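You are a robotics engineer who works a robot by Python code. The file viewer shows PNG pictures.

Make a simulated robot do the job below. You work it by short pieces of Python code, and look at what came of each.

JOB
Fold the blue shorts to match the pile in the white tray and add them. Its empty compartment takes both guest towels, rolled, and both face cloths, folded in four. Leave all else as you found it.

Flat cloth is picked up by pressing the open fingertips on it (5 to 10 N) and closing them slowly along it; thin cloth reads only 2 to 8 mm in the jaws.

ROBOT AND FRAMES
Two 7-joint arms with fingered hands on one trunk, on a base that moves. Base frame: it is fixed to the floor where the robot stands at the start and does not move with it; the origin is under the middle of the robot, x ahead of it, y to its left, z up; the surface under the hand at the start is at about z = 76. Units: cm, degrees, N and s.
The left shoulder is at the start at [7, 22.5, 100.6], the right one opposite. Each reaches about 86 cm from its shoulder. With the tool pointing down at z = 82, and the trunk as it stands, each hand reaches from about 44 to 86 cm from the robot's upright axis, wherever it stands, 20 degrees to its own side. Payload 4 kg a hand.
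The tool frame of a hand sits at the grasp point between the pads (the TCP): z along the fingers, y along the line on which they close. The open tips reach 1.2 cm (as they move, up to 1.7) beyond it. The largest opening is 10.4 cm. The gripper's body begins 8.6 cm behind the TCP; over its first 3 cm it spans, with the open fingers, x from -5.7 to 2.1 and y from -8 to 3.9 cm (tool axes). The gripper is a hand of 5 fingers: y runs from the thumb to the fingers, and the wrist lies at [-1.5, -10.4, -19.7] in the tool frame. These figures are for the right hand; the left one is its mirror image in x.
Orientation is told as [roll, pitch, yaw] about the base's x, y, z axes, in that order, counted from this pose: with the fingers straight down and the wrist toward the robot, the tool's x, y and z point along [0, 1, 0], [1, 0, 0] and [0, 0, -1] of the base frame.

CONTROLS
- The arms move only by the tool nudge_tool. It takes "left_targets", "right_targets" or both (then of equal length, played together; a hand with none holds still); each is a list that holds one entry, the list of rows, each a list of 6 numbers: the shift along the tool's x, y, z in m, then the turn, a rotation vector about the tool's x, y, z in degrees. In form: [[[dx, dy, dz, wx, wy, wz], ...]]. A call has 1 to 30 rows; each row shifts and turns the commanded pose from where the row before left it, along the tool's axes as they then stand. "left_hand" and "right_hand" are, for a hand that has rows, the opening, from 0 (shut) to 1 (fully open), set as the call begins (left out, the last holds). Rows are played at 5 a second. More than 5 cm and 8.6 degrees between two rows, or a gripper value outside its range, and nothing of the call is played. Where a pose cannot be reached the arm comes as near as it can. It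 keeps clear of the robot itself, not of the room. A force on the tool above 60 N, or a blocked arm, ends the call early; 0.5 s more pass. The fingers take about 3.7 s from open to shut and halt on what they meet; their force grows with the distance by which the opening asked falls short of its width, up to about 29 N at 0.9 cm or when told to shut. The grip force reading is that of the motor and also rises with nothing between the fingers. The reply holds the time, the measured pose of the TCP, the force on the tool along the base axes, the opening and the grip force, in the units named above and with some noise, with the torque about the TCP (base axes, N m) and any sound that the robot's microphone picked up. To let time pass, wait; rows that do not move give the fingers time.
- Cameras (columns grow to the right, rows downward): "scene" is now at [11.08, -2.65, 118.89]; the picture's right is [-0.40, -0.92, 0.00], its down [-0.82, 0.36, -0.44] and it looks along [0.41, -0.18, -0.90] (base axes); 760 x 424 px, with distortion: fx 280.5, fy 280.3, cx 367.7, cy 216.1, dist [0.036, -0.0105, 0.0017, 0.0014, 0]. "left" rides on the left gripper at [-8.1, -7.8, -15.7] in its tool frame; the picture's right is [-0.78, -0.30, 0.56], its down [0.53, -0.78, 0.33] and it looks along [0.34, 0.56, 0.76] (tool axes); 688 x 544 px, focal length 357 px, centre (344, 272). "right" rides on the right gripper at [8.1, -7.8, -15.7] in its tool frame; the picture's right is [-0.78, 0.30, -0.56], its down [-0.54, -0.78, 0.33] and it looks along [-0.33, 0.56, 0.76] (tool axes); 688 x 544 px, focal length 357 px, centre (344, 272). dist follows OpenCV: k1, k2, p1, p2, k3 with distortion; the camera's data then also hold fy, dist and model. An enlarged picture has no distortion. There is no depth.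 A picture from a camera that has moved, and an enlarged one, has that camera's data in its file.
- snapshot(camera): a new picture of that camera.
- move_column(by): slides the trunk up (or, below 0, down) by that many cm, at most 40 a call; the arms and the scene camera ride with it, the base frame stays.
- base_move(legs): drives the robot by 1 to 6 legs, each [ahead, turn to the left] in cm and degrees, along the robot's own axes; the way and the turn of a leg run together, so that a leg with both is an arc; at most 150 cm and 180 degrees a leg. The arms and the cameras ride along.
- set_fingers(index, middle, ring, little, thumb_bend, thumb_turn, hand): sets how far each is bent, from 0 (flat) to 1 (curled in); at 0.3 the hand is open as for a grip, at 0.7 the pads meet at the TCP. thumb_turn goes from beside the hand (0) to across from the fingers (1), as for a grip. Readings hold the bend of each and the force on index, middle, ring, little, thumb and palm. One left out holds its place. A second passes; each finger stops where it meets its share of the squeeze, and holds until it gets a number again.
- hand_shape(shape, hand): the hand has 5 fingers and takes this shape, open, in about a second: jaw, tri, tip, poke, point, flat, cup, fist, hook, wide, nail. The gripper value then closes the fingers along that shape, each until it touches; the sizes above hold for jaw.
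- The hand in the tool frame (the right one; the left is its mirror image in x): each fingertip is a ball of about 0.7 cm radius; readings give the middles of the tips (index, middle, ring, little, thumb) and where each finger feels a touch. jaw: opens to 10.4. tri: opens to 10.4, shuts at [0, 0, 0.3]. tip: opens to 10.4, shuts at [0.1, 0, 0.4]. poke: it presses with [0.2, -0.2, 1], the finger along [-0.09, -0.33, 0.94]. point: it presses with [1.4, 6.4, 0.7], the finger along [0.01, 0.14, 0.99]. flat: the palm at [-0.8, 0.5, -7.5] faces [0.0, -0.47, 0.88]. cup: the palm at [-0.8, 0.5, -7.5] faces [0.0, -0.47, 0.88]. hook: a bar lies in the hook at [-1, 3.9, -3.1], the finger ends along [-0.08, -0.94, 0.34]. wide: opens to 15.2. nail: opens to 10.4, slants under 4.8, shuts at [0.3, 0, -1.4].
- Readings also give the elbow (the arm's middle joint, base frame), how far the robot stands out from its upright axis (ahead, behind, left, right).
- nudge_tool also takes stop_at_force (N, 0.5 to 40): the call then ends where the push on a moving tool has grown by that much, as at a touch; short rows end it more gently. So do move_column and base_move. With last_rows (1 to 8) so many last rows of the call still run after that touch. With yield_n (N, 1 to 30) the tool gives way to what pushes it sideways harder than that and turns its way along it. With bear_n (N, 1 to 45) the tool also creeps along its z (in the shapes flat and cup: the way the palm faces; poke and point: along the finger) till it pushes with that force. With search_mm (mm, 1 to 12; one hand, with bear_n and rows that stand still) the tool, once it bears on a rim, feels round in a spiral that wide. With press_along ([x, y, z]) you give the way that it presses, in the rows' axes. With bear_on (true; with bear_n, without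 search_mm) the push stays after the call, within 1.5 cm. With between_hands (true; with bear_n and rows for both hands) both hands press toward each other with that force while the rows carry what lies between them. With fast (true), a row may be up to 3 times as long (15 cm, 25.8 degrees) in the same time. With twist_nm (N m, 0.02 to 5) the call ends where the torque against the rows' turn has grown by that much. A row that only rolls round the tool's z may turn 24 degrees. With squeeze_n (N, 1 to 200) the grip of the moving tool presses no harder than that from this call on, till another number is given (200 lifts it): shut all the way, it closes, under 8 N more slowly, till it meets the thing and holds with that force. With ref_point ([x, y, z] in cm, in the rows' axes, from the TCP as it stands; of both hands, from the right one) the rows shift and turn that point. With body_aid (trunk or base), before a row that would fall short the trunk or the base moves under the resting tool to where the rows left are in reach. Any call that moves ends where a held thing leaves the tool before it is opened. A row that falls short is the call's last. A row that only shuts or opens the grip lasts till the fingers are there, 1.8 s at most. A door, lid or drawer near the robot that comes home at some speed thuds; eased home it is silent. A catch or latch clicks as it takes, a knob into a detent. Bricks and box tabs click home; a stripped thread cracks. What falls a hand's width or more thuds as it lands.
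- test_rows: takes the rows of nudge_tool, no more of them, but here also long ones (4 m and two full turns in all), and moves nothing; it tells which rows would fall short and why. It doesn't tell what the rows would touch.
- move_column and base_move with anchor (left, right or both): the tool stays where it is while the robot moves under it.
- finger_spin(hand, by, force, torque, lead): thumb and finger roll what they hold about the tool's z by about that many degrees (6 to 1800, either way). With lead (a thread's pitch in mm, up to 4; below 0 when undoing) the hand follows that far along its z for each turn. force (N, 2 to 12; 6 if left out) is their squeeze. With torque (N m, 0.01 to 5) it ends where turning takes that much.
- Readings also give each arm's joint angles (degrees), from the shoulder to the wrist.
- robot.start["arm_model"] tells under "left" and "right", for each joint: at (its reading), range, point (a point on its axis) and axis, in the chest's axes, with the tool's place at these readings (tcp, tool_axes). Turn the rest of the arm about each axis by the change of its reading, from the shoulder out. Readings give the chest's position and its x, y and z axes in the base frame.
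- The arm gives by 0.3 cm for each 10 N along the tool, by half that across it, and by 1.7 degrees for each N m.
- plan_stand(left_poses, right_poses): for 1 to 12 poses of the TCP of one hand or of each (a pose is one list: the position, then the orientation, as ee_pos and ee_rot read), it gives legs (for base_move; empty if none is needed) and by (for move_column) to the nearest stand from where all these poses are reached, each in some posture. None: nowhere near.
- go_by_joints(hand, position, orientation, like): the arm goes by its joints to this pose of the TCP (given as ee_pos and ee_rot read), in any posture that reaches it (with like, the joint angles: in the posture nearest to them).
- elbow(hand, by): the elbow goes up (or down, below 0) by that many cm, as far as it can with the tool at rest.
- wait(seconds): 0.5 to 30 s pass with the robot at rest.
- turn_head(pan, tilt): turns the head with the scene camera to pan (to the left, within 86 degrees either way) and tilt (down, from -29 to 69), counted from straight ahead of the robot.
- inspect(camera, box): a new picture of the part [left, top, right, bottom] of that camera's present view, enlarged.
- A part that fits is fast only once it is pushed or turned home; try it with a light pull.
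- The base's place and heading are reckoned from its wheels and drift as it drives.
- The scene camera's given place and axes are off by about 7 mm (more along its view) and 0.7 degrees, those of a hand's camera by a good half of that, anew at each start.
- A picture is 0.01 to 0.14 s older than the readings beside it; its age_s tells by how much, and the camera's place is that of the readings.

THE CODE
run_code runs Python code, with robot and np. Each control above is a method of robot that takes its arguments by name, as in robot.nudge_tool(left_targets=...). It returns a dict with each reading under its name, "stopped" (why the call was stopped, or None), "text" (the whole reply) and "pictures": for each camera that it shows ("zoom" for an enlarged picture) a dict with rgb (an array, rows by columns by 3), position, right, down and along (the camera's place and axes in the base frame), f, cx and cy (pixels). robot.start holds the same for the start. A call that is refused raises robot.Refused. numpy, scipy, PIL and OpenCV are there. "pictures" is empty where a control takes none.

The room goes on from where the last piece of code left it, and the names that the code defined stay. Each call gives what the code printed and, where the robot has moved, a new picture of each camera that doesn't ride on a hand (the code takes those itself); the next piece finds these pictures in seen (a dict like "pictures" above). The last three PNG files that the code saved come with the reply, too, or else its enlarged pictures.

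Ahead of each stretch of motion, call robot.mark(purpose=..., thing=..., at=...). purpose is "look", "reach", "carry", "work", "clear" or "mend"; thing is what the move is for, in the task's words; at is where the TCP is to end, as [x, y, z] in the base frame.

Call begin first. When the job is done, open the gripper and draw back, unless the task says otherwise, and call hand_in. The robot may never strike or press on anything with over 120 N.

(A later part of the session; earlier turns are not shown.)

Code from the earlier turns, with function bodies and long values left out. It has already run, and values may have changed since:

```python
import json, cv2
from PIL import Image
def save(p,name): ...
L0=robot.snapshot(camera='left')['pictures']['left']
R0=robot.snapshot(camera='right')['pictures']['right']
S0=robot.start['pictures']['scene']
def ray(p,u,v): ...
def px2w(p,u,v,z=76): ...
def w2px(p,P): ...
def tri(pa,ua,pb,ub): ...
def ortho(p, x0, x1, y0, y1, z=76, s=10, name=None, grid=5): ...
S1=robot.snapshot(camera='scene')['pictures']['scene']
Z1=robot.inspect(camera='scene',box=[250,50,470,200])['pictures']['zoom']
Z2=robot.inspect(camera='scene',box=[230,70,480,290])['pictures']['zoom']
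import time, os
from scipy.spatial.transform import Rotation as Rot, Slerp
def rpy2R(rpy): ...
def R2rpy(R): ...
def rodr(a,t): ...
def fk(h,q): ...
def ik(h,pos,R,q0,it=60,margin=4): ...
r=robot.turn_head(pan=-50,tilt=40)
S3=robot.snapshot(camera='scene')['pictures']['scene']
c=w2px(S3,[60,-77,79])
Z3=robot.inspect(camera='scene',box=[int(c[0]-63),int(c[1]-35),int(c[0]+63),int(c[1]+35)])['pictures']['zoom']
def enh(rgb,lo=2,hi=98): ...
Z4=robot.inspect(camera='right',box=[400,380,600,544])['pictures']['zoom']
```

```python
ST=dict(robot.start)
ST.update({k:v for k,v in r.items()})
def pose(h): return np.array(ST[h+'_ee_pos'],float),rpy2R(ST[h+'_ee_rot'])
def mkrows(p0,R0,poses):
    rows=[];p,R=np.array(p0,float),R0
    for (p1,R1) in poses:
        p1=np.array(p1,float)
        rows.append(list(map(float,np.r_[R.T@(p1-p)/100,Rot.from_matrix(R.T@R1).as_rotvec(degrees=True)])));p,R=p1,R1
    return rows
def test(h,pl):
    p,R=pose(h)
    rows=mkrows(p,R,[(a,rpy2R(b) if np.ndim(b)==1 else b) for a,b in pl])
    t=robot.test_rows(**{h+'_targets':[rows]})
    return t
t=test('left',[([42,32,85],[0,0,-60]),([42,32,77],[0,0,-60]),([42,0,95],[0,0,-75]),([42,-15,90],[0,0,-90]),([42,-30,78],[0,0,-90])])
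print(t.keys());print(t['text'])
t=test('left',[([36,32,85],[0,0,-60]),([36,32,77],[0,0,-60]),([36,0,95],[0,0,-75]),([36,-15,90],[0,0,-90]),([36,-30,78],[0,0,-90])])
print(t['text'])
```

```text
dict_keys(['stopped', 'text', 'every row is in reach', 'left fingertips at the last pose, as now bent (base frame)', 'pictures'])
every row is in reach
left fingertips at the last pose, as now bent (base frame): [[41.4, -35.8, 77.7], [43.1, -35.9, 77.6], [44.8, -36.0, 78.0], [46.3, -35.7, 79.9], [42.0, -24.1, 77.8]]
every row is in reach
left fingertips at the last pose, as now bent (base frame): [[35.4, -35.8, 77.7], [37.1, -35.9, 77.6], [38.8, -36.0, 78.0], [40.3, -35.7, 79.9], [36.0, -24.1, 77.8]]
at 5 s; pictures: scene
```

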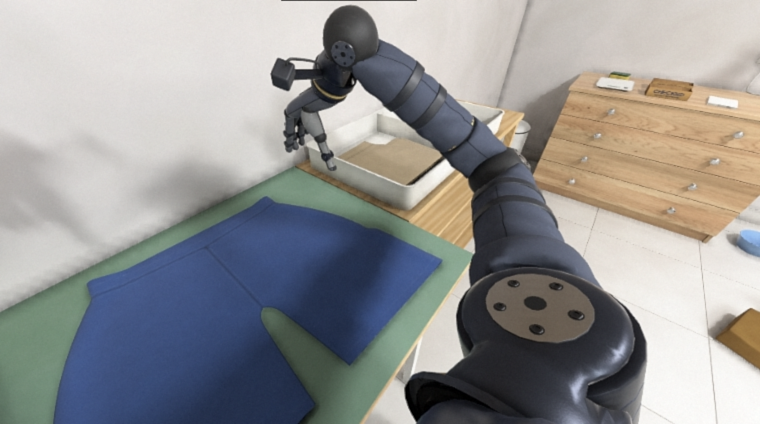

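```python
t0=time.time()
for x in (30,34,40):
  for y in (-30,-36,-42,-48):
    for yaw in (-70,-100):
        t=test('left',[([45,10,90],[0,0,-50]),([x,0,88],[0,0,yaw]),([x,y,85],[0,0,yaw]),([x,y,77],[0,0,yaw])])
        print(x,y,yaw,t['text'].split('left fingertips')[0][:260].replace('\n',' | '))
print(time.time()-t0)
```

```text
30 -30 -70 every row is in reach | 
30 -30 -100 every row is in reach | 
30 -36 -70 left hand would fall short: row 3, 4 (row 3: the arm would meet the robot's body; short by 4.7 cm and 0.0 degrees; no clear posture reaches the last pose from here; it does with the tool turned by [-28.0, -10.0, 0.0] degrees about the base axes; with body_aid 
30 -36 -100 left hand would fall short: row 3, 4 (row 3: the arm would meet the robot's body; short by 3.8 cm and 0.0 degrees; no clear posture reaches the last pose from here; it does with the tool turned by [-15.0, 3.0, 0.0] degrees about the base axes; with body_aid th
30 -42 -70 left hand would fall short: row 3, 4 (row 3: the arm would meet the robot's body; short by 10.7 cm and 0.0 degrees; no clear posture reaches the last pose from here; with body_aid the robot looks for a place from which the rows are in reach) | 
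30 -42 -100 left hand would fall short: row 3, 4 (row 3: the arm would meet the robot's body; short by 9.9 cm and 0.0 degrees; no clear posture reaches the last pose from here; with body_aid the robot looks for a place from which the rows are in reach) | 
30 -48 -70 left hand would fall short: row 3, 4 (row 3: the arm would meet the robot's body; short by 16.8 cm and 0.0 degrees; no clear posture reaches the last pose from here; with body_aid the robot looks for a place from which the rows are in reach) | 
30 -48 -100 left hand would fall short: row 3, 4 (row 3: the arm would meet the robot's body; short by 15.9 cm and 0.0 degrees; no clear posture reaches the last pose from here; with body_aid the robot looks for a place from which the rows are in reach) | 
34 -30 -70 every row is in reach | 
34 -30 -100 every row is in reach | 
34 -36 -70 left hand would fall short: row 3, 4 (row 3: the arm would meet the robot's body; short by 3.8 cm and 0.0 degrees; no clear posture reaches the last pose from here; it does with the tool turned by [-14.0, -5.0, 0.0] degrees about the base axes; with body_aid t
34 -36 -100 left hand would fall short: row 3, 4 (row 3: the arm would meet the robot's body; short by 3.7 cm and 0.0 degrees; no clear posture reaches the last pose from here; it does with the tool turned by [-12.0, -9.0, 0.0] degrees about the base axes; with body_aid t
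34 -42 -70 left hand would fall short: row 3, 4 (row 3: the arm would meet the robot's body; short by 9.8 cm and 0.0 degrees; no clear posture reaches the last pose from here; with body_aid the robot looks for a place from which the rows are in reach) | 
34 -42 -100 left hand would fall short: row 3, 4 (row 3: the arm would meet the robot's body; short by 9.7 cm and 0.0 degrees; no clear posture reaches the last pose from here; with body_aid the robot looks for a place from which the rows are in reach) | 
34 -48 -70 left hand would fall short: row 3, 4 (row 3: the arm would meet the robot's body; short by 15.8 cm and 0.0 degrees; no clear posture reaches the last pose from here; with body_aid the robot looks for a place from which the rows are in reach) | 
34 -48 -100 left hand would fall short: row 3, 4 (row 3: the arm would meet the robot's body; short by 15.6 cm and 0.0 degrees; no clear posture reaches the last pose from here; with body_aid the robot looks for a place from which the rows are in reach) | 
40 -30 -70 every row is in reach | 
40 -30 -100 every row is in reach | 
40 -36 -70 left hand would fall short: row 3, 4 (row 3: the arm would meet the robot's body; short by 3.4 cm and 0.0 degrees; no clear posture reaches the last pose from here; it does with the tool turned by [-14.0, -5.0, 0.0] degrees about the base axes; with body_aid t
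40 -36 -100 left hand would fall short: row 3, 4 (row 3: the arm would meet the robot's body; short by 4.4 cm and 0.0 degrees; no clear posture reaches the last pose from here; it does with the tool turned by [-12.0, -9.0, 0.0] degrees about the base axes; with body_aid t
40 -42 -70 left hand would fall short: row 3, 4 (row 3: the arm would meet the robot's body; short by 9.4 cm and 0.0 degrees; no clear posture reaches the last pose from here; with body_aid the robot looks for a place from which the rows are in reach) | 
40 -42 -100 left hand would fall short: row 3, 4 (row 3: the arm would meet the robot's body; short by 10.4 cm and 0.0 degrees; no clear posture reaches the last pose from here; with body_aid the robot looks for a place from which the rows are in reach) | 
40 -48 -70 left hand would fall short: row 3, 4 (row 3: the arm would meet the robot's body; short by 15.5 cm and 0.0 degrees; no clear posture reaches the last pose from here; with body_aid the robot looks for a place from which the rows are in reach) | 
40 -48 -100 left hand would fall short: row 3, 4 (row 3: the arm would meet the robot's body; short by 16.4 cm and 0.0 degrees; no clear posture reaches the last pose from here; with body_aid the robot looks for a place from which the rows are in reach) | 
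18.389792919158936
at 5 s; pictures: scene
```

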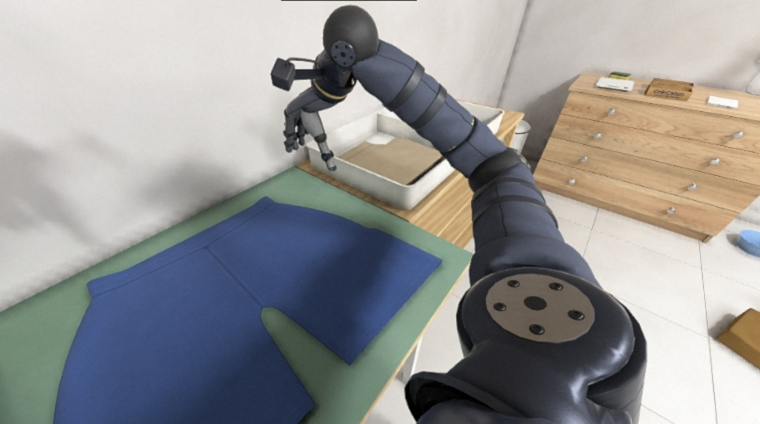

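```python
from scipy.interpolate import PchipInterpolator, CubicSpline
def toR(b): return rpy2R(b) if np.ndim(b)==1 else np.array(b)
def upd(r,show=True):
    ST.update({k:v for k,v in r.items()})
    if show: brief(r)
    return r
def brief(r):
    print('t',r.get('t'),'stopped:',r.get('stopped'),'base',r.get('robot x, y, heading'),'chest z',r.get('chest position',[0,0,0])[2])
    for h in ('left','right'):
        print(' ',h[0].upper(),r.get(h+'_ee_pos'),r.get(h+'_ee_rot'),'F',r.get(h+'_ft_force'),'open',r.get(h+'_opening'),'grip',r.get(h+'_finger_force'),r.get(h+'_finger forces'))
    known=('t:','left_','right_','trunk travel','robot x','stands out','chest ','head pan')
    for l in r['text'].split('\n'):
        if l and not l.startswith(known): print('  >',l[:400])
def curve(p0,R0,wps,n=40):
    P=np.array([p0]+[w[0] for w in wps],float);Rs=[R0]+[toR(w[1]) for w in wps]
    return P,Rs
def sample(hands,step=3.5,dang=7.0,smooth=True,ease=True):
    # hands: {h:(P,Rs)} with equal numbers of waypoints; common timing
    n=len(next(iter(hands.values()))[0]);seg=np.zeros(n-1)
    for P,Rs in hands.values():
        for i in range(n-1):
            seg[i]=max(seg[i],np.linalg.norm(P[i+1]-P[i])/step,np.degrees(Rot.from_matrix(Rs[i].T@Rs[i+1]).magnitude())/dang,1e-3)
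    T=np.r_[0,np.cumsum(seg)]
    N=max(1,int(np.ceil(T[-1]+(1.0 if ease and T[-1]>2 else 0))))
    while True:
        w=np.ones(N)
        if ease and N>=3: w[0]=0.55;w[-1]=0.45
        ts=np.clip(np.r_[0,np.cumsum(w)]/w.sum()*T[-1],0,T[-1]);out={};ok=True
        for h,(P,Rs) in hands.items():
            pp=PchipInterpolator(T,P)(ts) if smooth and n>2 else np.stack([np.interp(ts,T,P[:,k]) for k in range(3)],1)
            rr=Slerp(T,Rot.from_matrix(np.array(Rs)))(ts).as_matrix()
            rows=mkrows(pp[0],rr[0],list(zip(pp[1:],rr[1:])));a=np.array(rows)
            if np.linalg.norm(a[:,:3],axis=1).max()>0.0495 or np.linalg.norm(a[:,3:],axis=1).max()>8.5: ok=False
            out[h]=rows
        if ok:return out
        N+=1
def plan(L=None,R=None,**kw):
    hands={}
    for h,w in (('left',L),('right',R)):
        if w is not None: hands[h]=curve(*pose(h),w)
    return sample(hands,**kw)
def move(L=None,R=None,lh=None,rh=None,step=3.5,dang=7.0,smooth=True,ease=True,check=True,show=True,hold=0,**kw):
    rows=plan(L,R,step=step,dang=dang,smooth=smooth,ease=ease)
    for h in rows: rows[h]=rows[h]+[[0.]*6]*hold
    N=len(next(iter(rows.values())))
    if check and N<=30:
        t=robot.test_rows(**{h+'_targets':[rows[h]] for h in rows})
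        if not t.get('every row is in reach') and 'every row is in reach' not in t['text']:
            print('NOT MOVED:',t['text'][:900]);raise RuntimeError('reach')
    for s in range(0,N,30):
        a={h+'_targets':[rows[h][s:s+30]] for h in rows}
        if lh is not None and 'left' in rows:a['left_hand']=lh
        if rh is not None and 'right' in rows:a['right_hand']=rh
        r=robot.nudge_tool(**a,**kw);upd(r,False)
        if r['stopped']:break
    if show:brief(r)
    return r
def Rz(d): return Rot.from_euler('z',d,degrees=True).as_matrix()
def emu(wps,base):
    # express poses seen from a hypothetical stand in the present stand
    b0=ST['robot x, y, heading'];Q=Rz(b0[2]-base[2])
    return [(Q@(np.array(p,float)-[base[0],base[1],0])+[b0[0],b0[1],0],Q@toR(o)) for p,o in wps]
def tst(L=None,R=None,base=None,pr=True):
    a={}
    for h,w in (('left',L),('right',R)):
        if w is not None:
            w=emu(w,base) if base is not None else [(p,toR(o)) for p,o in w]
            a[h+'_targets']=[mkrows(*pose(h),w)]
    t=robot.test_rows(**a)
    s=' | '.join(l for l in t['text'].split('\n') if 'fingertips at the last' not in l)
    if pr:print(s[:700])
    return s
for hd in (0,-10,-20,-25,-30):
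    print('heading',hd)
    tst(L=[([68,2,90],[0,0,-30]),([69,1,85],[0,0,-45]),([69,1,77.5],[0,0,-45]),([69,-8,85],[0,0,-45]),([69,-17,90],[0,0,-45]),([69,-27,85],[0,0,-45]),([69,-36,78.5],[0,0,-45])],
        R=[([38,-15,88],[0,0,60]),([29,13,83],[0,0,90]),([29,13,77.5],[0,0,90]),([29,-2,89],[0,0,90]),([29,-17,97],[0,0,90]),([29,-32,90],[20,0,90]),([29,-46,79],[0,-40,90])],base=[0.37,-0.22,hd])
```

```text
heading 0
left hand would fall short: row 5, 6, 7 (row 5: the arm would meet the robot's body; short by 1.2 cm and 0.0 degrees; no clear posture reaches the last pose from here; with body_aid the robot looks for a place from which the rows are in reach) | right hand would fall short: row 5, 6, 7 (row 5: joint 6, 7 at its end (1 is at the shoulder); short by 0.8 cm and 0.0 degrees; another posture of the arm reaches the last pose; with body_aid the robot looks for a place from which the rows are in reach)
heading -10
left hand would fall short: row 6, 7 (row 6: the arm is stretched; short by 2.7 cm and 0.0 degrees; no clear posture reaches the last pose from here; it does with the base 20.0 cm ahead and 0.0 to the left; with body_aid the robot looks for a place from which the rows are in reach) | right hand would fall short: row 4, 5, 6, 7 (row 4: joint 7 at its end (1 is at the shoulder); short by 4.1 cm and 0.0 degrees; another posture of the arm reaches the last pose; with body_aid the robot looks for a place from which the rows are in reach)
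heading -20
left hand would fall short: row 7 (row 7: the arm is stretched; short by 5.7 cm and 0.0 degrees; no clear posture reaches the last pose from here; it does with the base 10.0 cm ahead and 0.0 to the left; it does with the tool turned by [-13.0, -27.0, 0.0] degrees about the base axes; with body_aid the robot looks for a place from which the rows are in reach) | right hand would fall short: row 1, 2, 4, 5, 6, 7 (row 1: joint 7 at its end (1 is at the shoulder); short by 3.9 cm and 9.0 degrees; another posture of the arm reaches the last pose; with body_aid the robot looks for a place from which the rows are in reach)
heading -25
left hand would fall short: row 7 (row 7: the arm would meet the other arm; short by 3.0 cm and 0.0 degrees; no clear posture reaches the last pose from here; it does with the base 10.0 cm ahead and 0.0 to the left; it does with the tool turned by [13.0, -27.0, 0.0] degrees about the base axes; with body_aid the robot looks for a place from which the rows are in reach) | right hand would fall short: row 1, 2, 3, 4, 5, 6, 7 (row 1: joint 7 at its end (1 is at the shoulder); short by 5.8 cm and 12.0 degrees; another posture of the arm reaches the last pose; with body_aid the robot looks for a place from which the rows are in reach)
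heading -30
right hand would fall short: row 1, 2, 3, 4, 5, 6, 7 (row 1: joint 7 at its end (1 is at the shoulder); short by 7.7 cm and 16.0 degrees; another posture of the arm reaches the last pose; with body_aid the robot looks for a place from which the rows are in reach)
at 5 s; pictures: scene
```

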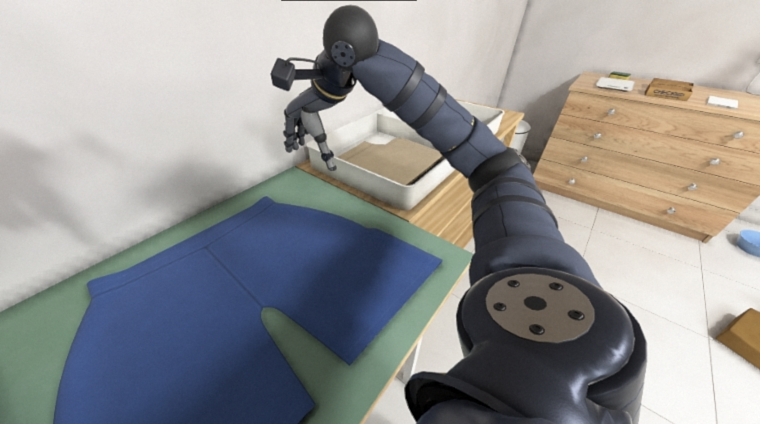

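```python
Mx=np.diag([1,-1,1.]);Mt=np.diag([-1,1,1.])
def mirror(wps): return [(Mx@np.array(p,float),Mx@toR(o)@Mt) for p,o in wps]
def dz(wps,d): return [(np.array(p,float)+[0,0,d],o) for p,o in wps]
def ypr(yaw,tx=0,ty=0):
    # yaw about z, then lean about base x (tx>0: wrist toward -y) and base y (ty>0: wrist toward +x)
    return Rot.from_euler('y',ty,degrees=True).as_matrix()@Rot.from_euler('x',tx,degrees=True).as_matrix()@rpy2R([0,0,yaw])
for up in (0,10,18):
  for hd in (-10,-28):
   for yw in (45,75):
    w=[([42,-15,88],ypr(40)),([30,13,83],ypr(yw)),([30,13,77.5],ypr(yw)),([30,-2,88],ypr(yw)),([30,-17,95],ypr(yw,15)),([30,-32,89],ypr(yw,30)),([30,-46,79],ypr(yw,45))]
    print(up,hd,yw,end=': ');print(tst(L=mirror(dz(emu(w,[0.37,-0.22,hd]),-up)),pr=False)[:200])
```

```text
0 -10 45: left hand would fall short: row 5, 6 (row 5: joint 4 at its end (1 is at the shoulder); short by 12.4 cm and 12.0 degrees; another posture of the arm reaches the last pose; with body_aid the robot loo
0 -10 75: every row is in reach
0 -28 45: every row is in reach
0 -28 75: every row is in reach
10 -10 45: left hand would fall short: row 5, 6, 7 (row 5: joint 4 at its end (1 is at the shoulder); short by 15.4 cm and 14.0 degrees; another posture of the arm reaches the last pose; with body_aid the robot 
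10 -10 75: every row is in reach
10 -28 45: every row is in reach
10 -28 75: every row is in reach
18 -10 45: left hand would fall short: row 5, 6 (row 5: joint 4 at its end (1 is at the shoulder); short by 11.5 cm and 11.0 degrees; another posture of the arm reaches the last pose; with body_aid the robot loo
18 -10 75: every row is in reach
18 -28 45: every row is in reach
18 -28 75: every row is in reach
at 5 s; pictures: scene
```

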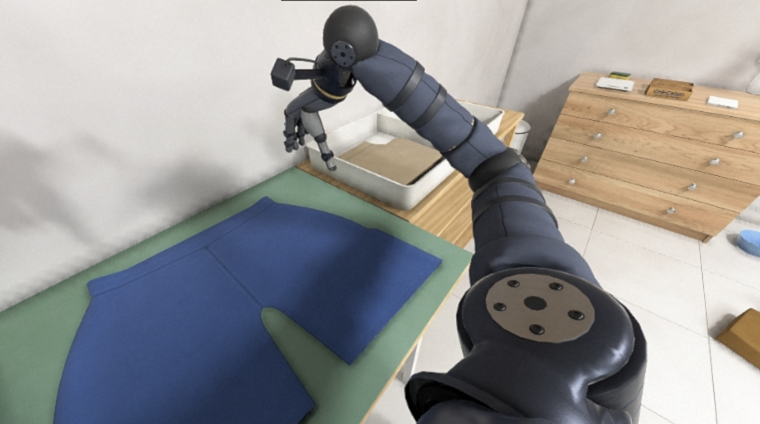

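```python
for up in (0,8):
  for hd in (-30,-36):
    w=[([42,-15,88],ypr(40)),([29,13,83],ypr(70)),([29,13,77.5],ypr(70)),([29,-2,88],ypr(70)),([29,-17,95],ypr(70,15)),([29,-32,89],ypr(70,30)),([29,-46,79],ypr(70,45))]
    print(up,hd,'near',tst(L=mirror(dz(emu(w,[0.37,-0.22,hd]),-up)),pr=False)[:200])
    for yw,tx in ((-45,0),(-30,0),(-20,15),(-45,15)):
        w=[([69,1,85],ypr(yw)),([69,1,77.5],ypr(yw)),([69,-8,85],ypr(yw)),([69,-17,90],ypr(yw,tx/2)),([69,-27,85],ypr(yw,tx)),([69,-36,78.5],ypr(yw,tx))]
        print(up,hd,'far',yw,tx,tst(L=dz(emu(w,[0.37,-0.22,hd]),-up),pr=False)[:130])
```

```text
0 -30 near every row is in reach
0 -30 far -45 0 every row is in reach
0 -30 far -30 0 every row is in reach
0 -30 far -20 15 left hand would fall short: row 6 (row 6: the arm is stretched; short by 5.3 cm and 0.0 degrees; no clear posture reaches the last
0 -30 far -45 15 left hand would fall short: row 6 (row 6: the arm is stretched; short by 4.6 cm and 0.0 degrees; no clear posture reaches the last
0 -36 near left hand would fall short: row 3 (row 3: the arm would meet the robot's body; short by 4.4 cm and 0.0 degrees; another posture of the arm reaches the last pose; with body_aid the robot looks for a pl
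0 -36 far -45 0 every row is in reach
0 -36 far -30 0 every row is in reach
0 -36 far -20 15 left hand would fall short: row 6 (row 6: the arm is stretched; short by 1.3 cm and 0.0 degrees; no clear posture reaches the last
0 -36 far -45 15 left hand would fall short: row 6 (row 6: the arm is stretched; short by 0.3 cm and 0.0 degrees; no clear posture reaches the last
8 -30 near every row is in reach
8 -30 far -45 0 every row is in reach
8 -30 far -30 0 every row is in reach
8 -30 far -20 15 left hand would fall short: row 6 (row 6: the arm is stretched; short by 5.8 cm and 0.0 degrees; no clear posture reaches the last
8 -30 far -45 15 left hand would fall short: row 6 (row 6: the arm is stretched; short by 5.0 cm and 0.0 degrees; no clear posture reaches the last
8 -36 near every row is in reach
8 -36 far -45 0 every row is in reach
8 -36 far -30 0 every row is in reach
8 -36 far -20 15 left hand would fall short: row 6 (row 6: the arm is stretched; short by 2.2 cm and 0.0 degrees; no clear posture reaches the last
8 -36 far -45 15 left hand would fall short: row 6 (row 6: the arm is stretched; short by 1.1 cm and 0.0 degrees; no clear posture reaches the last
at 5 s; pictures: scene
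```

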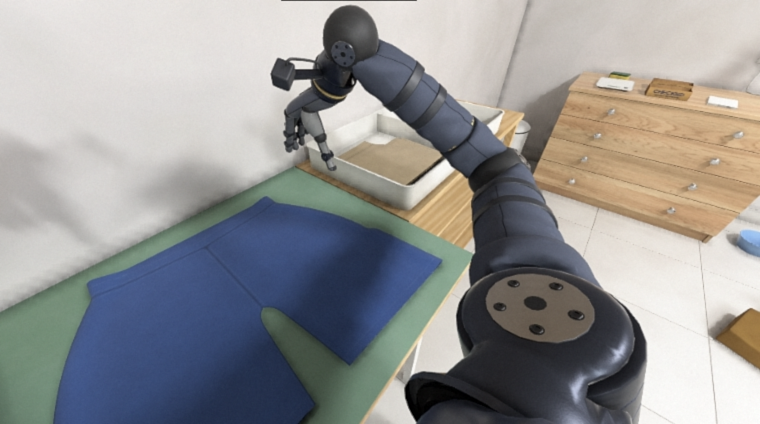

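```python
robot.mark(purpose='reach',thing='blue shorts',at=[29,13,77.5])
t0=time.time()
r=upd(robot.move_column(by=8),False)
r=upd(robot.base_move(legs=[[0,-35]],anchor='left'))
r=upd(robot.turn_head(pan=18,tilt=58),False)
print(time.time()-t0)
print(r['left_joint angles'],r['right_joint angles'])
```

```text
t 12.9 stopped: None base [0.04, 0.08, -36.9] chest z 108.54
  L [58.85, 3.0, 106.22] [-0.1, -0.2, -2.2] F [1.0, -0.1, 1.7] open 10.37 grip 0.1 [0.0, 0.1, 0.0, 0.0, 0.0, 0.0]
  R [18.39, -59.94, 104.46] [0.1, 0.1, -37.2] F [-0.2, -0.3, -0.3] open 10.37 grip 0.0 [0.0, 0.0, 0.0, 0.1, 0.0, 0.0]
19.886602878570557
[98.2, 73.5, -63.8, 120.8, 71.1, -110.2, 71.0] [67.6, 66.7, -31.3, 109.8, -108.4, 98.1, -149.1]
at 15 s; pictures: scene
```

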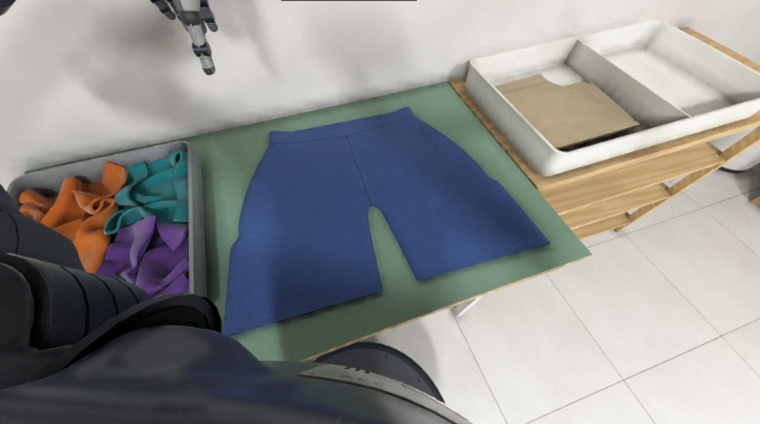

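```python
S4=seen['scene']
def zoomw(cam,pts,name=None,margin=8,p=None):
    p=p or robot.snapshot(camera=cam)['pictures'][cam]
    uv=w2px(p,np.array(pts,float));H,W=p['rgb'].shape[:2]
    b=[max(0,int(uv[:,0].min()-margin)),max(0,int(uv[:,1].min()-margin)),min(W,int(uv[:,0].max()+margin)),min(H,int(uv[:,1].max()+margin))]
    z=robot.inspect(camera=cam,box=b)['pictures']['zoom']
    if name:save(z,name)
    return z
def top(x0,x1,y0,y1,z=76.2,s=12,name='top.png',cam='scene',e=False):
    Z=zoomw(cam,[[x0,y0,z],[x0,y1,z],[x1,y0,z],[x1,y1,z]])
    if e: Z=dict(Z,rgb=enh(Z['rgb']))
    ortho(Z,x0,x1,y0,y1,z=z,s=s,name=name);return Z
Zs=top(15,82,-56,22,z=76.3,s=13,name='top.png')
Zt=top(32,82,-125,-52,z=79,s=13,name='tray.png',e=True)
save(Zt,'zt.png')
```

```text
at 15 s; pictures: top.png, tray.png, zt.png
```

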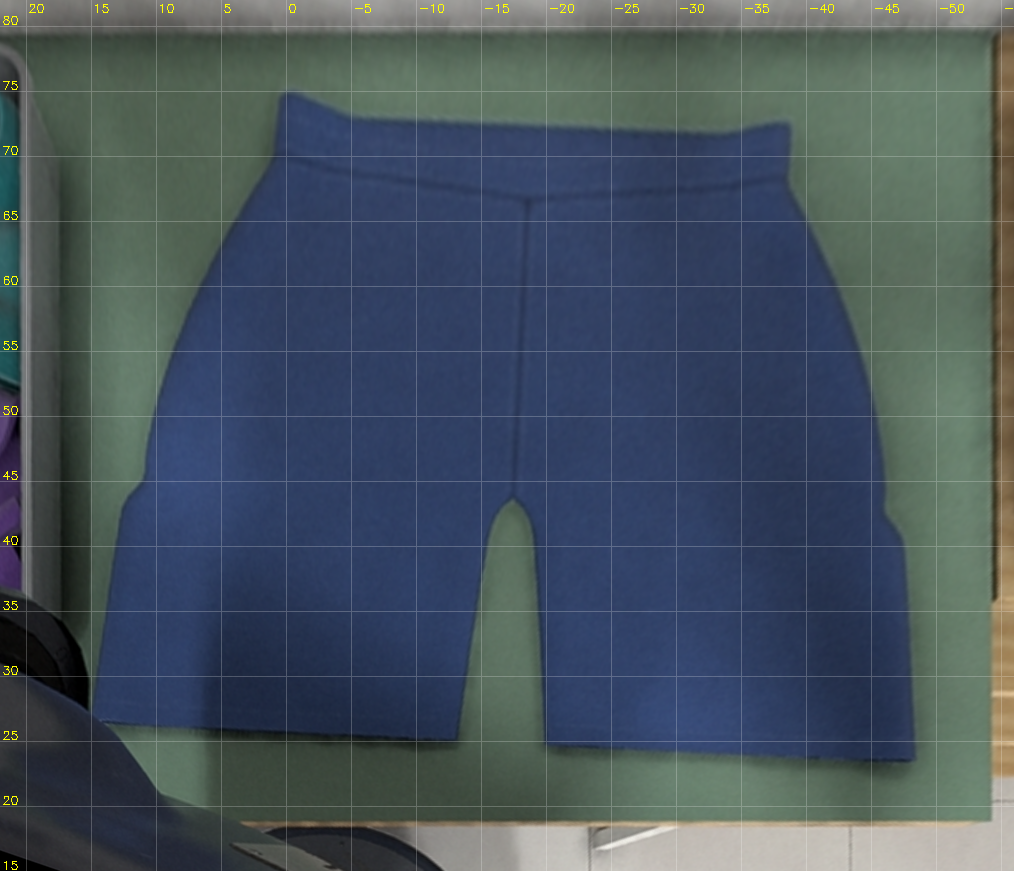

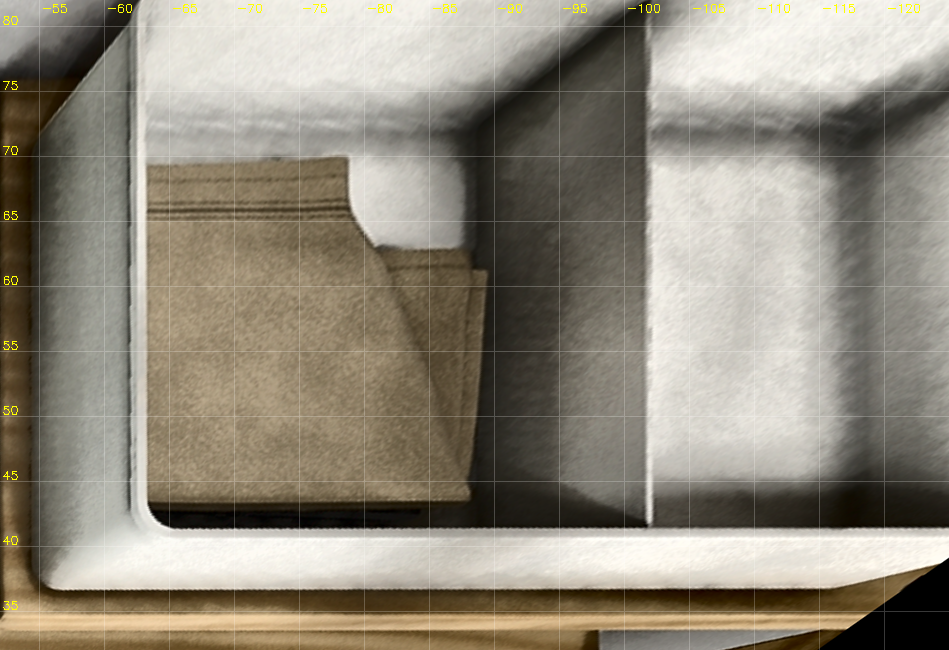

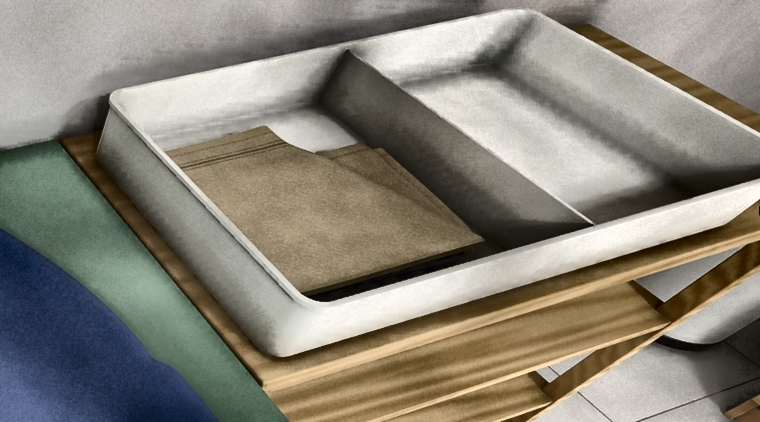

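```python
def chest(): return np.array(ST['chest position']),np.array(ST['chest axes']).T
def ikw(h,pos,R,q0,**k):
    c,C=chest();q,e,P=ik(h,C.T@(np.array(pos,float)-c),C.T@toR(R),np.radians(q0),**k)
    return np.degrees(q).round(1),round(e,2),(P@C.T+c).round(1)
print(ST['chest axes'])
for q0 in ([70,40,-50,110,60,-80,30],[90,30,-70,110,60,-70,30]):
  for p in ([31,7,87],[29,11.2,77.5]):
    q,e,P=ikw('right',p,ypr(70),q0);print(q,e,P[3],P[5])
```

```text
[[0.7988, -0.6016, -0.0001], [0.6016, 0.7988, 0.0], [0.0001, -0.0001, 1.0]]
[ 66.6 -14.3 -80.2 106.9  66.1 -74.1   8.6] 0.0 [ 21.3 -31.6  96.4] [ 28.8  -3.3 106.7]
[ 55.1 -16.4 -92.3 102.4  52.8 -67.5   9. ] 0.0 [ 19.1 -28.5  90.7] [26.8  0.9 97.2]
[ 78.9 -12.9 -87.  106.9  73.1 -62.2  13.3] 0.0 [ 22.5 -33.5 102.6] [ 28.8  -3.3 106.7]
[ 68.7 -17.8 -99.7 102.5  59.  -56.   17.9] 0.03 [ 22.1 -29.8  97. ] [26.8  0.9 97.2]
at 15 s; pictures: none, as the robot has not moved
```

```python
robot.mark(purpose='reach',thing='blue shorts, left hem corner',at=[29,11.2,77.5])
r=upd(robot.go_by_joints(hand='right',position=[31,4,88],orientation=[0,0,70],like=[79,-10,-85,108,73,-64,13]))
print(r['right_joint angles'])
near=[([29,11.2,80],ypr(70)),([29,11.2,77.3],ypr(70)),([28.6,3,85],ypr(70)),([27.7,-16.8,95],ypr(70,15)),([26.9,-33,89],ypr(70,30)),([26.3,-44.7,78.5],ypr(70,45))]
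far=[([70.5,-1.5,80],ypr(-45)),([70.5,-1.5,77.3],ypr(-45)),([70.2,-7,83],ypr(-45)),([69.7,-18.8,89],ypr(-45)),([69.2,-29,85],ypr(-45)),([68.8,-36.1,78.3],ypr(-45,10))]
tst(L=far,R=near)
```

```text
t 20.0 stopped: None base [0.04, 0.08, -36.9] chest z 108.5
  L [58.88, 3.03, 106.22] [0.0, -0.2, -2.2] F [1.2, 0.1, 2.7] open 10.37 grip 0.1 [0.1, 0.0, 0.1, 0.0, 0.0, 0.0]
  R [31.0, 4.05, 88.03] [0.1, 0.1, 70.1] F [0.6, -0.6, -0.9] open 10.38 grip 0.1 [0.1, 0.0, 0.1, 0.0, 0.0, 0.1]
[80.9, -8.0, -85.6, 109.8, 76.7, -62.0, 11.2]
every row is in reach
at 20 s; pictures: scene
```

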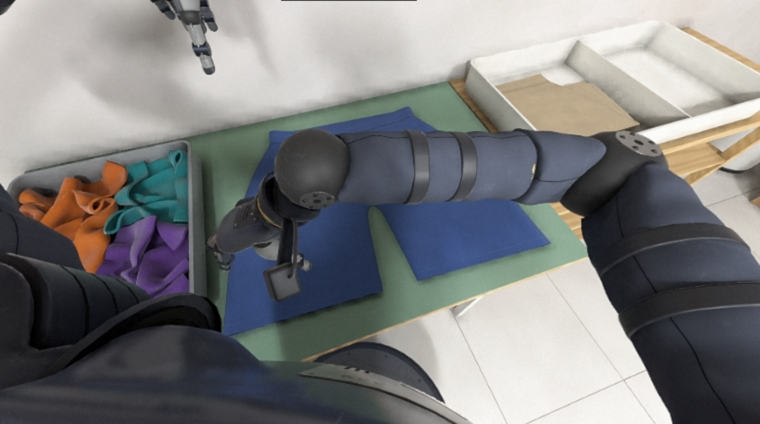

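```python
robot.mark(purpose='reach',thing='blue shorts, left hem and waist corners',at=[29,11.2,77.5])
t0=time.time()
r=move(L=[([67,-0.5,90],ypr(-32)),([70.5,-1.5,80.5],ypr(-45))],R=[([30,8,85],ypr(70)),([29,11,80.5],ypr(70))],lh=0.42,rh=0.42,step=3)
print(time.time()-t0)
print(r['left_fingertips'],r['right_fingertips'])
def tips(h):
    p,R=pose(h);return p+np.array(ST[h+'_fingertips'])@R.T
def handpic(h,z=76.3,mark=True):
    P=robot.snapshot(camera=h)['pictures'][h];im=P['rgb'].copy()
    if mark:
        for t in tips(h):
            u=w2px(P,[t[0],t[1],z]);cv2.circle(im,(int(u[0]),int(u[1])),4,(255,0,0),1)
    return P,im
def both(name='hands.png',**k):
    (PL,a),(PR,b)=handpic('left',**k),handpic('right',**k)
    Image.fromarray(np.hstack([a,b])).save(name);return PL,PR
PL,PR=both()
```

```text
t 22.6 stopped: None base [0.04, 0.08, -36.9] chest z 108.61
  L [70.48, -1.49, 80.48] [0.2, 0.0, -45.1] F [-0.3, 0.4, 3.0] open 4.42 grip 0.1 [0.1, 0.0, 0.1, 0.0, 0.2, 0.1]
  R [29.05, 10.94, 80.43] [0.1, 0.1, 70.1] F [0.4, -0.3, 0.7] open 4.34 grip 0.0 [0.0, 0.0, 0.1, 0.0, 0.0, 0.0]
  > left joints allow a turn about the tool's z of: [120.0, -180.0]
  > right joints allow a turn about the tool's z of: [10.0, -20.0]
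4.725567102432251
[[-0.64, 2.88, 0.35], [1.18, 2.78, 0.33], [2.69, 2.94, 0.0], [4.29, 3.09, -1.22], [-0.08, -3.09, 0.25]] [[0.61, 2.86, 0.42], [-1.09, 2.87, 0.39], [-2.65, 2.94, -0.01], [-4.29, 3.06, -1.19], [0.08, -2.98, 0.21]]
at 23 s; pictures: scene, hands.png
```

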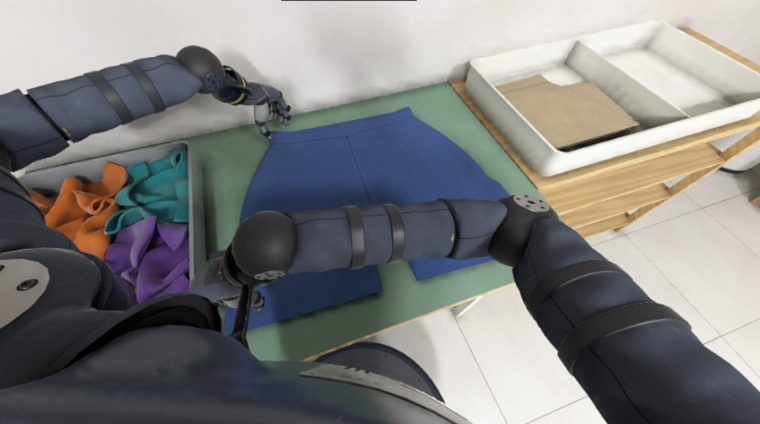

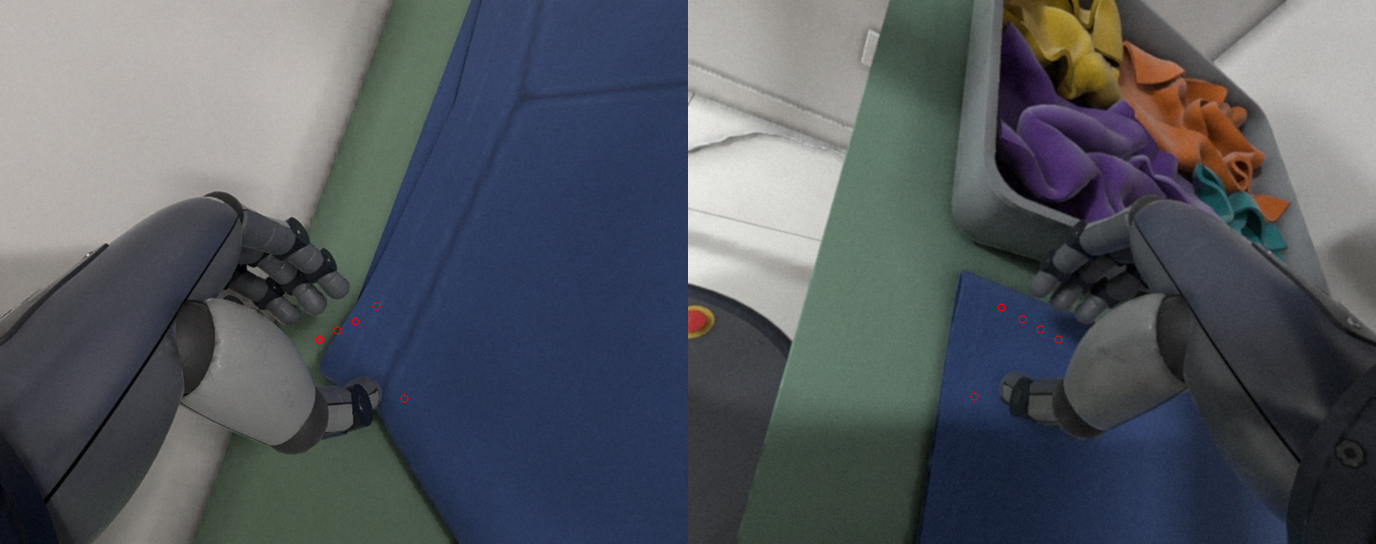

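```python
Z6=[0.]*6
def still(n,lh=None,rh=None,hands=('left','right'),show=True,**kw):
    a={h+'_targets':[[Z6]*n] for h in hands}
    if lh is not None:a['left_hand']=lh
    if rh is not None:a['right_hand']=rh
    return upd(robot.nudge_tool(**a,**kw),show)
r=move(L=[([70.2,-1.1,77.9],ypr(-45))],R=[([28.9,11.3,77.9],ypr(70))],step=1.2)
r=still(4,bear_n=7)
```

```text
t 23.9 stopped: None base [0.04, 0.08, -36.9] chest z 108.51
  L [70.21, -1.14, 77.94] [-0.2, -0.3, -45.0] F [-0.5, -0.2, 2.7] open 4.42 grip 0.0 [0.1, 0.0, 0.0, 0.1, 0.1, 0.1]
  R [28.93, 11.32, 77.98] [-0.1, -0.3, 69.8] F [0.4, -1.5, 0.4] open 4.34 grip 0.1 [0.1, 0.0, 0.0, 0.1, 0.0, 0.0]
  > left joints allow a turn about the tool's z of: [120.0, -180.0]
  > right joints allow a turn about the tool's z of: [0.0, -10.0]
t 25.2 stopped: None base [0.04, 0.08, -36.9] chest z 108.52
  L [70.15, -1.16, 77.53] [-0.2, -0.3, -45.0] F [0.8, 0.7, 3.1] open 4.43 grip 0.1 [0.0, 0.0, 0.0, 0.0, 0.0, 0.0]
  R [28.91, 11.4, 77.3] [-0.2, -0.3, 69.8] F [0.6, -2.3, 7.2] open 4.39 grip 0.1 [0.1, 0.1, 0.0, 0.1, 0.1, 0.0]
  > left joints allow a turn about the tool's z of: [120.0, -180.0]
  > right joints allow a turn about the tool's z of: [10.0, -10.0]
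at 25 s; pictures: scene
```

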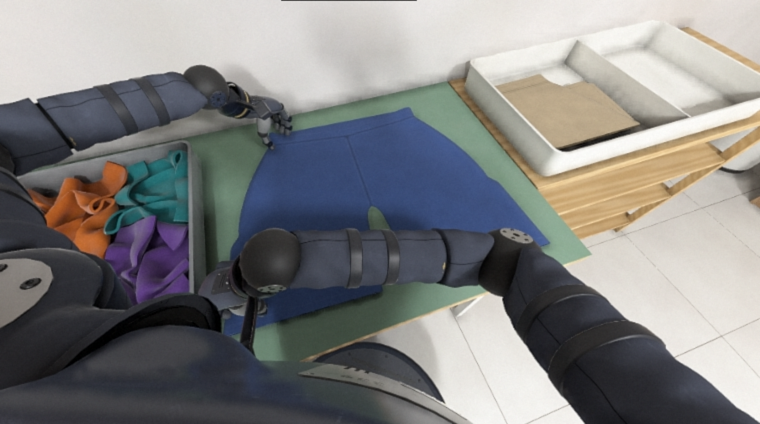

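```python
r=still(4,hands=('left',),bear_n=10)
r=still(10,lh=0,rh=0,bear_n=8)
print(r['left_fingertips'],r['right_fingertips'])
PL,PR=both(mark=False)
```

```text
t 26.5 stopped: None base [0.04, 0.08, -36.9] chest z 108.52
  L [70.22, -1.22, 77.45] [-0.2, -0.6, -44.9] F [-0.4, 1.4, 9.7] open 4.26 grip 0.0 [0.1, 0.0, 0.0, 0.1, 0.0, 0.0]
  R [28.83, 11.4, 77.28] [-0.3, -0.1, 69.8] F [0.8, -0.9, 6.8] open 4.48 grip 0.1 [0.0, 0.0, 0.1, 0.0, 0.0, 0.1]
  > left joints allow a turn about the tool's z of: [120.0, -190.0]
t 29.4 stopped: stopped in row 3 (right hand): the held thing left the tool; the commanded pose is now the measured one base [0.04, 0.08, -36.9] chest z 108.51
  L [70.16, -1.26, 77.41] [-0.2, -0.4, -45.1] F [-0.4, 0.5, 4.4] open 0.58 grip 28.9 [0.1, 0.0, 0.0, 0.1, 0.0, 0.0]
  R [28.84, 11.5, 77.3] [-0.2, -0.7, 69.9] F [0.2, -1.3, 5.2] open 0.0 grip 0.0 [0.1, 0.0, 0.1, 0.1, 0.0, 0.1]
  > left joints allow a turn about the tool's z of: [120.0, -180.0]
  > right joints allow a turn about the tool's z of: [10.0, -10.0]
  > stopped in row 3 (right hand): the held thing left the tool; the commanded pose is now the measured one
[[-0.64, 1.3, 0.18], [0.79, 0.22, 0.41], [2.79, 0.51, -0.05], [4.19, 0.67, -1.24], [-0.49, -0.12, -0.07]] [[0.62, -0.12, 0.32], [-1.08, 0.59, 0.4], [-2.75, -0.08, 0.05], [-4.34, 0.15, -1.22], [-0.39, -0.07, 0.13]]
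at 31 s; pictures: scene, hands.png
```

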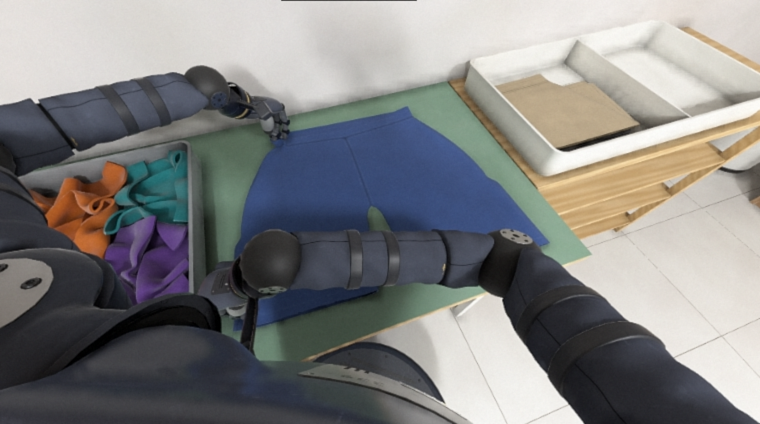

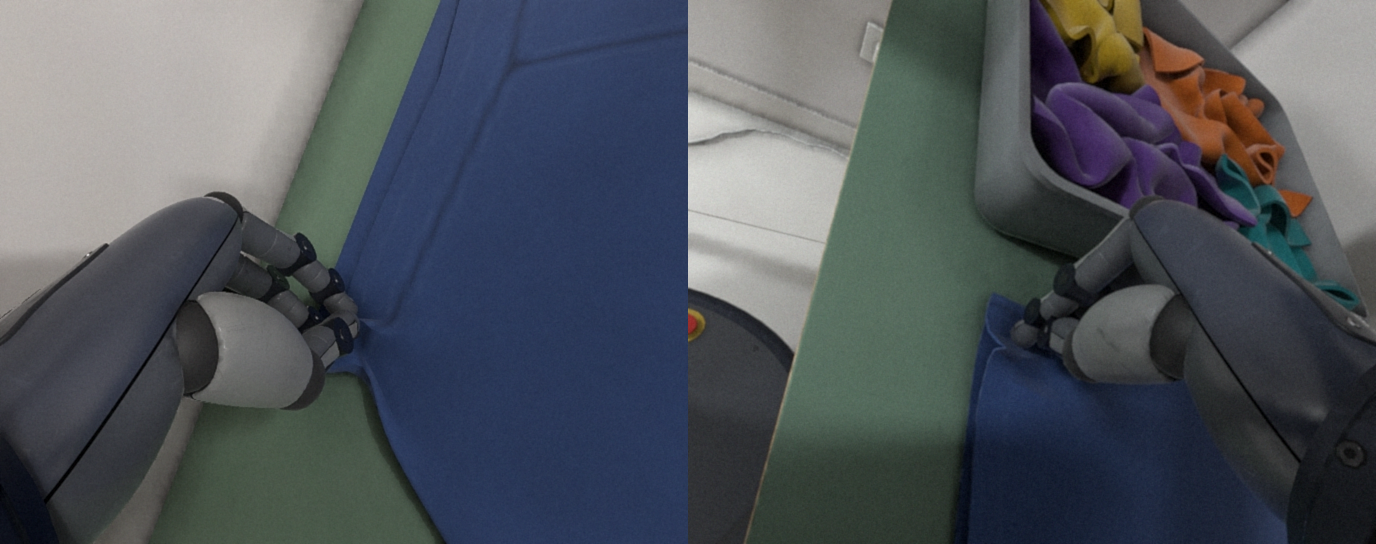

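```python
def gripzoom(name='grip.png',hands=('left','right'),w=110):
    ims=[]
    for h in hands:
        c=(345,335) if h=='left' else (343,335)
        z=robot.inspect(camera=h,box=[c[0]-w,c[1]-int(w*.8),c[0]+w,c[1]+int(w*.8)])['pictures']['zoom'];ims.append(enh(z['rgb']))
    Image.fromarray(np.hstack(ims)).save(name)
gripzoom()
print(r['text'])
```

```text
t: 29.4
left_ee_pos: [70.16, -1.26, 77.41]
left_ee_rot: [-0.2, -0.4, -45.1]
left_ft_force: [-0.4, 0.5, 4.4]
left_mean force: [-1.4, 1.06, 6.37]
left_ft_torque: [-0.02, -0.08, 0.21]
left_opening: 0.58
left_finger_force: 28.9
left_shape: jaw
left_bend: [0.67, 0.71, 0.71, 0.71, 0.69, 1.0]
left_finger forces: [0.1, 0.0, 0.0, 0.1, 0.0, 0.0]
left_fingertips: [[-0.64, 1.3, 0.18], [0.79, 0.22, 0.41], [2.79, 0.51, -0.05], [4.19, 0.67, -1.24], [-0.49, -0.12, -0.07]]
left_joint angles: [66.2, 72.8, -80.5, 93.9, 70.1, -41.2, 19.8]
left_elbow: [46.4, 32.0, 104.1]
right_ee_pos: [28.84, 11.5, 77.3]
right_ee_rot: [-0.2, -0.7, 69.9]
right_ft_force: [0.2, -1.3, 5.2]
right_mean force: [-0.9, -0.1, 5.68]
right_ft_torque: [-0.09, -0.07, -0.08]
right_opening: 0.0
right_finger_force: 0.0
right_shape: jaw
right_bend: [0.71, 0.7, 0.72, 0.72, 0.7, 1.0]
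right_finger forces: [0.1, 0.0, 0.1, 0.1, 0.0, 0.1]
right_fingertips: [[0.62, -0.12, 0.32], [-1.08, 0.59, 0.4], [-2.75, -0.08, 0.05], [-4.34, 0.15, -1.22], [-0.39, -0.07, 0.13]]
right_joint angles: [55.0, -16.3, -93.0, 102.7, 52.0, -66.4, 9.7]
right_elbow: [19.1, -28.5, 90.6]
left joints allow a turn about the tool's z of: [120.0, -180.0]
right joints allow a turn about the tool's z of: [10.0, -10.0]
trunk travel left (down, up): [-58.0, 36.0]
robot x, y, heading: [0.04, 0.08, -36.9]
stands out: [61.0, 27.0, 60.0, 31.0]
chest position: [-0.06, -0.01, 108.51]
chest axes: [[0.7989, -0.6015, 0.0006], [0.6015, 0.7989, 0.0006], [-0.0008, -0.0001, 1.0]]
head pan, tilt: [18.1, 57.9]
stopped in row 3 (right hand): the held thing left the tool; the commanded pose is now the measured one
at 31 s; pictures: grip.png
```

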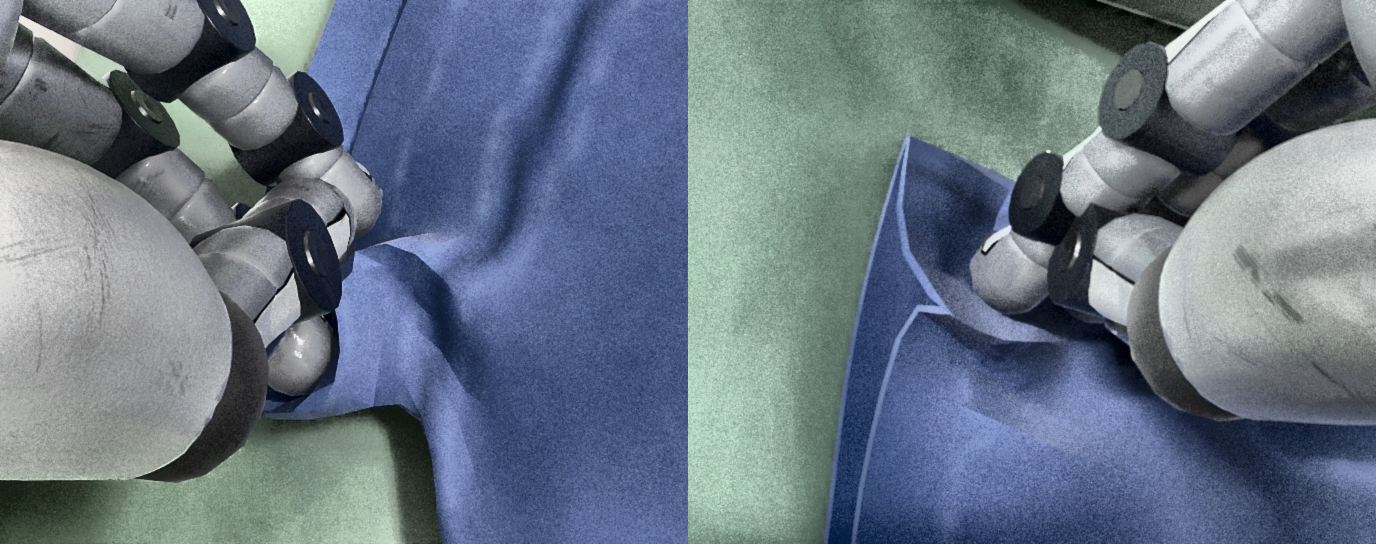

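```python
robot.mark(purpose='work',thing='blue shorts, fold left half over right',at=[26.3,-44.7,78.5])
r=move(L=[([70.1,-2.2,80],ypr(-45)),([70,-4.5,82.5],ypr(-45))],R=[([28.8,10.2,80.3],ypr(70)),([28.6,6.5,84],ypr(70))],step=2)
PL,PR=both(mark=False)
```

```text
t 32.2 stopped: None base [0.04, 0.08, -36.9] chest z 108.54
  L [69.99, -4.48, 82.34] [-0.2, -0.3, -45.0] F [1.3, -0.6, 1.6] open 0.42 grip 0.0 [0.0, 0.0, 0.0, 0.0, 0.0, 0.0]
  R [28.6, 6.47, 83.7] [0.2, 0.0, 69.8] F [0.8, -0.6, -0.8] open 0.0 grip 3.1 [0.0, 0.1, 0.0, 0.0, 0.0, 0.0]
  > left joints allow a turn about the tool's z of: [120.0, -180.0]
  > right joints allow a turn about the tool's z of: [20.0, -50.0]
at 32 s; pictures: scene, hands.png
```

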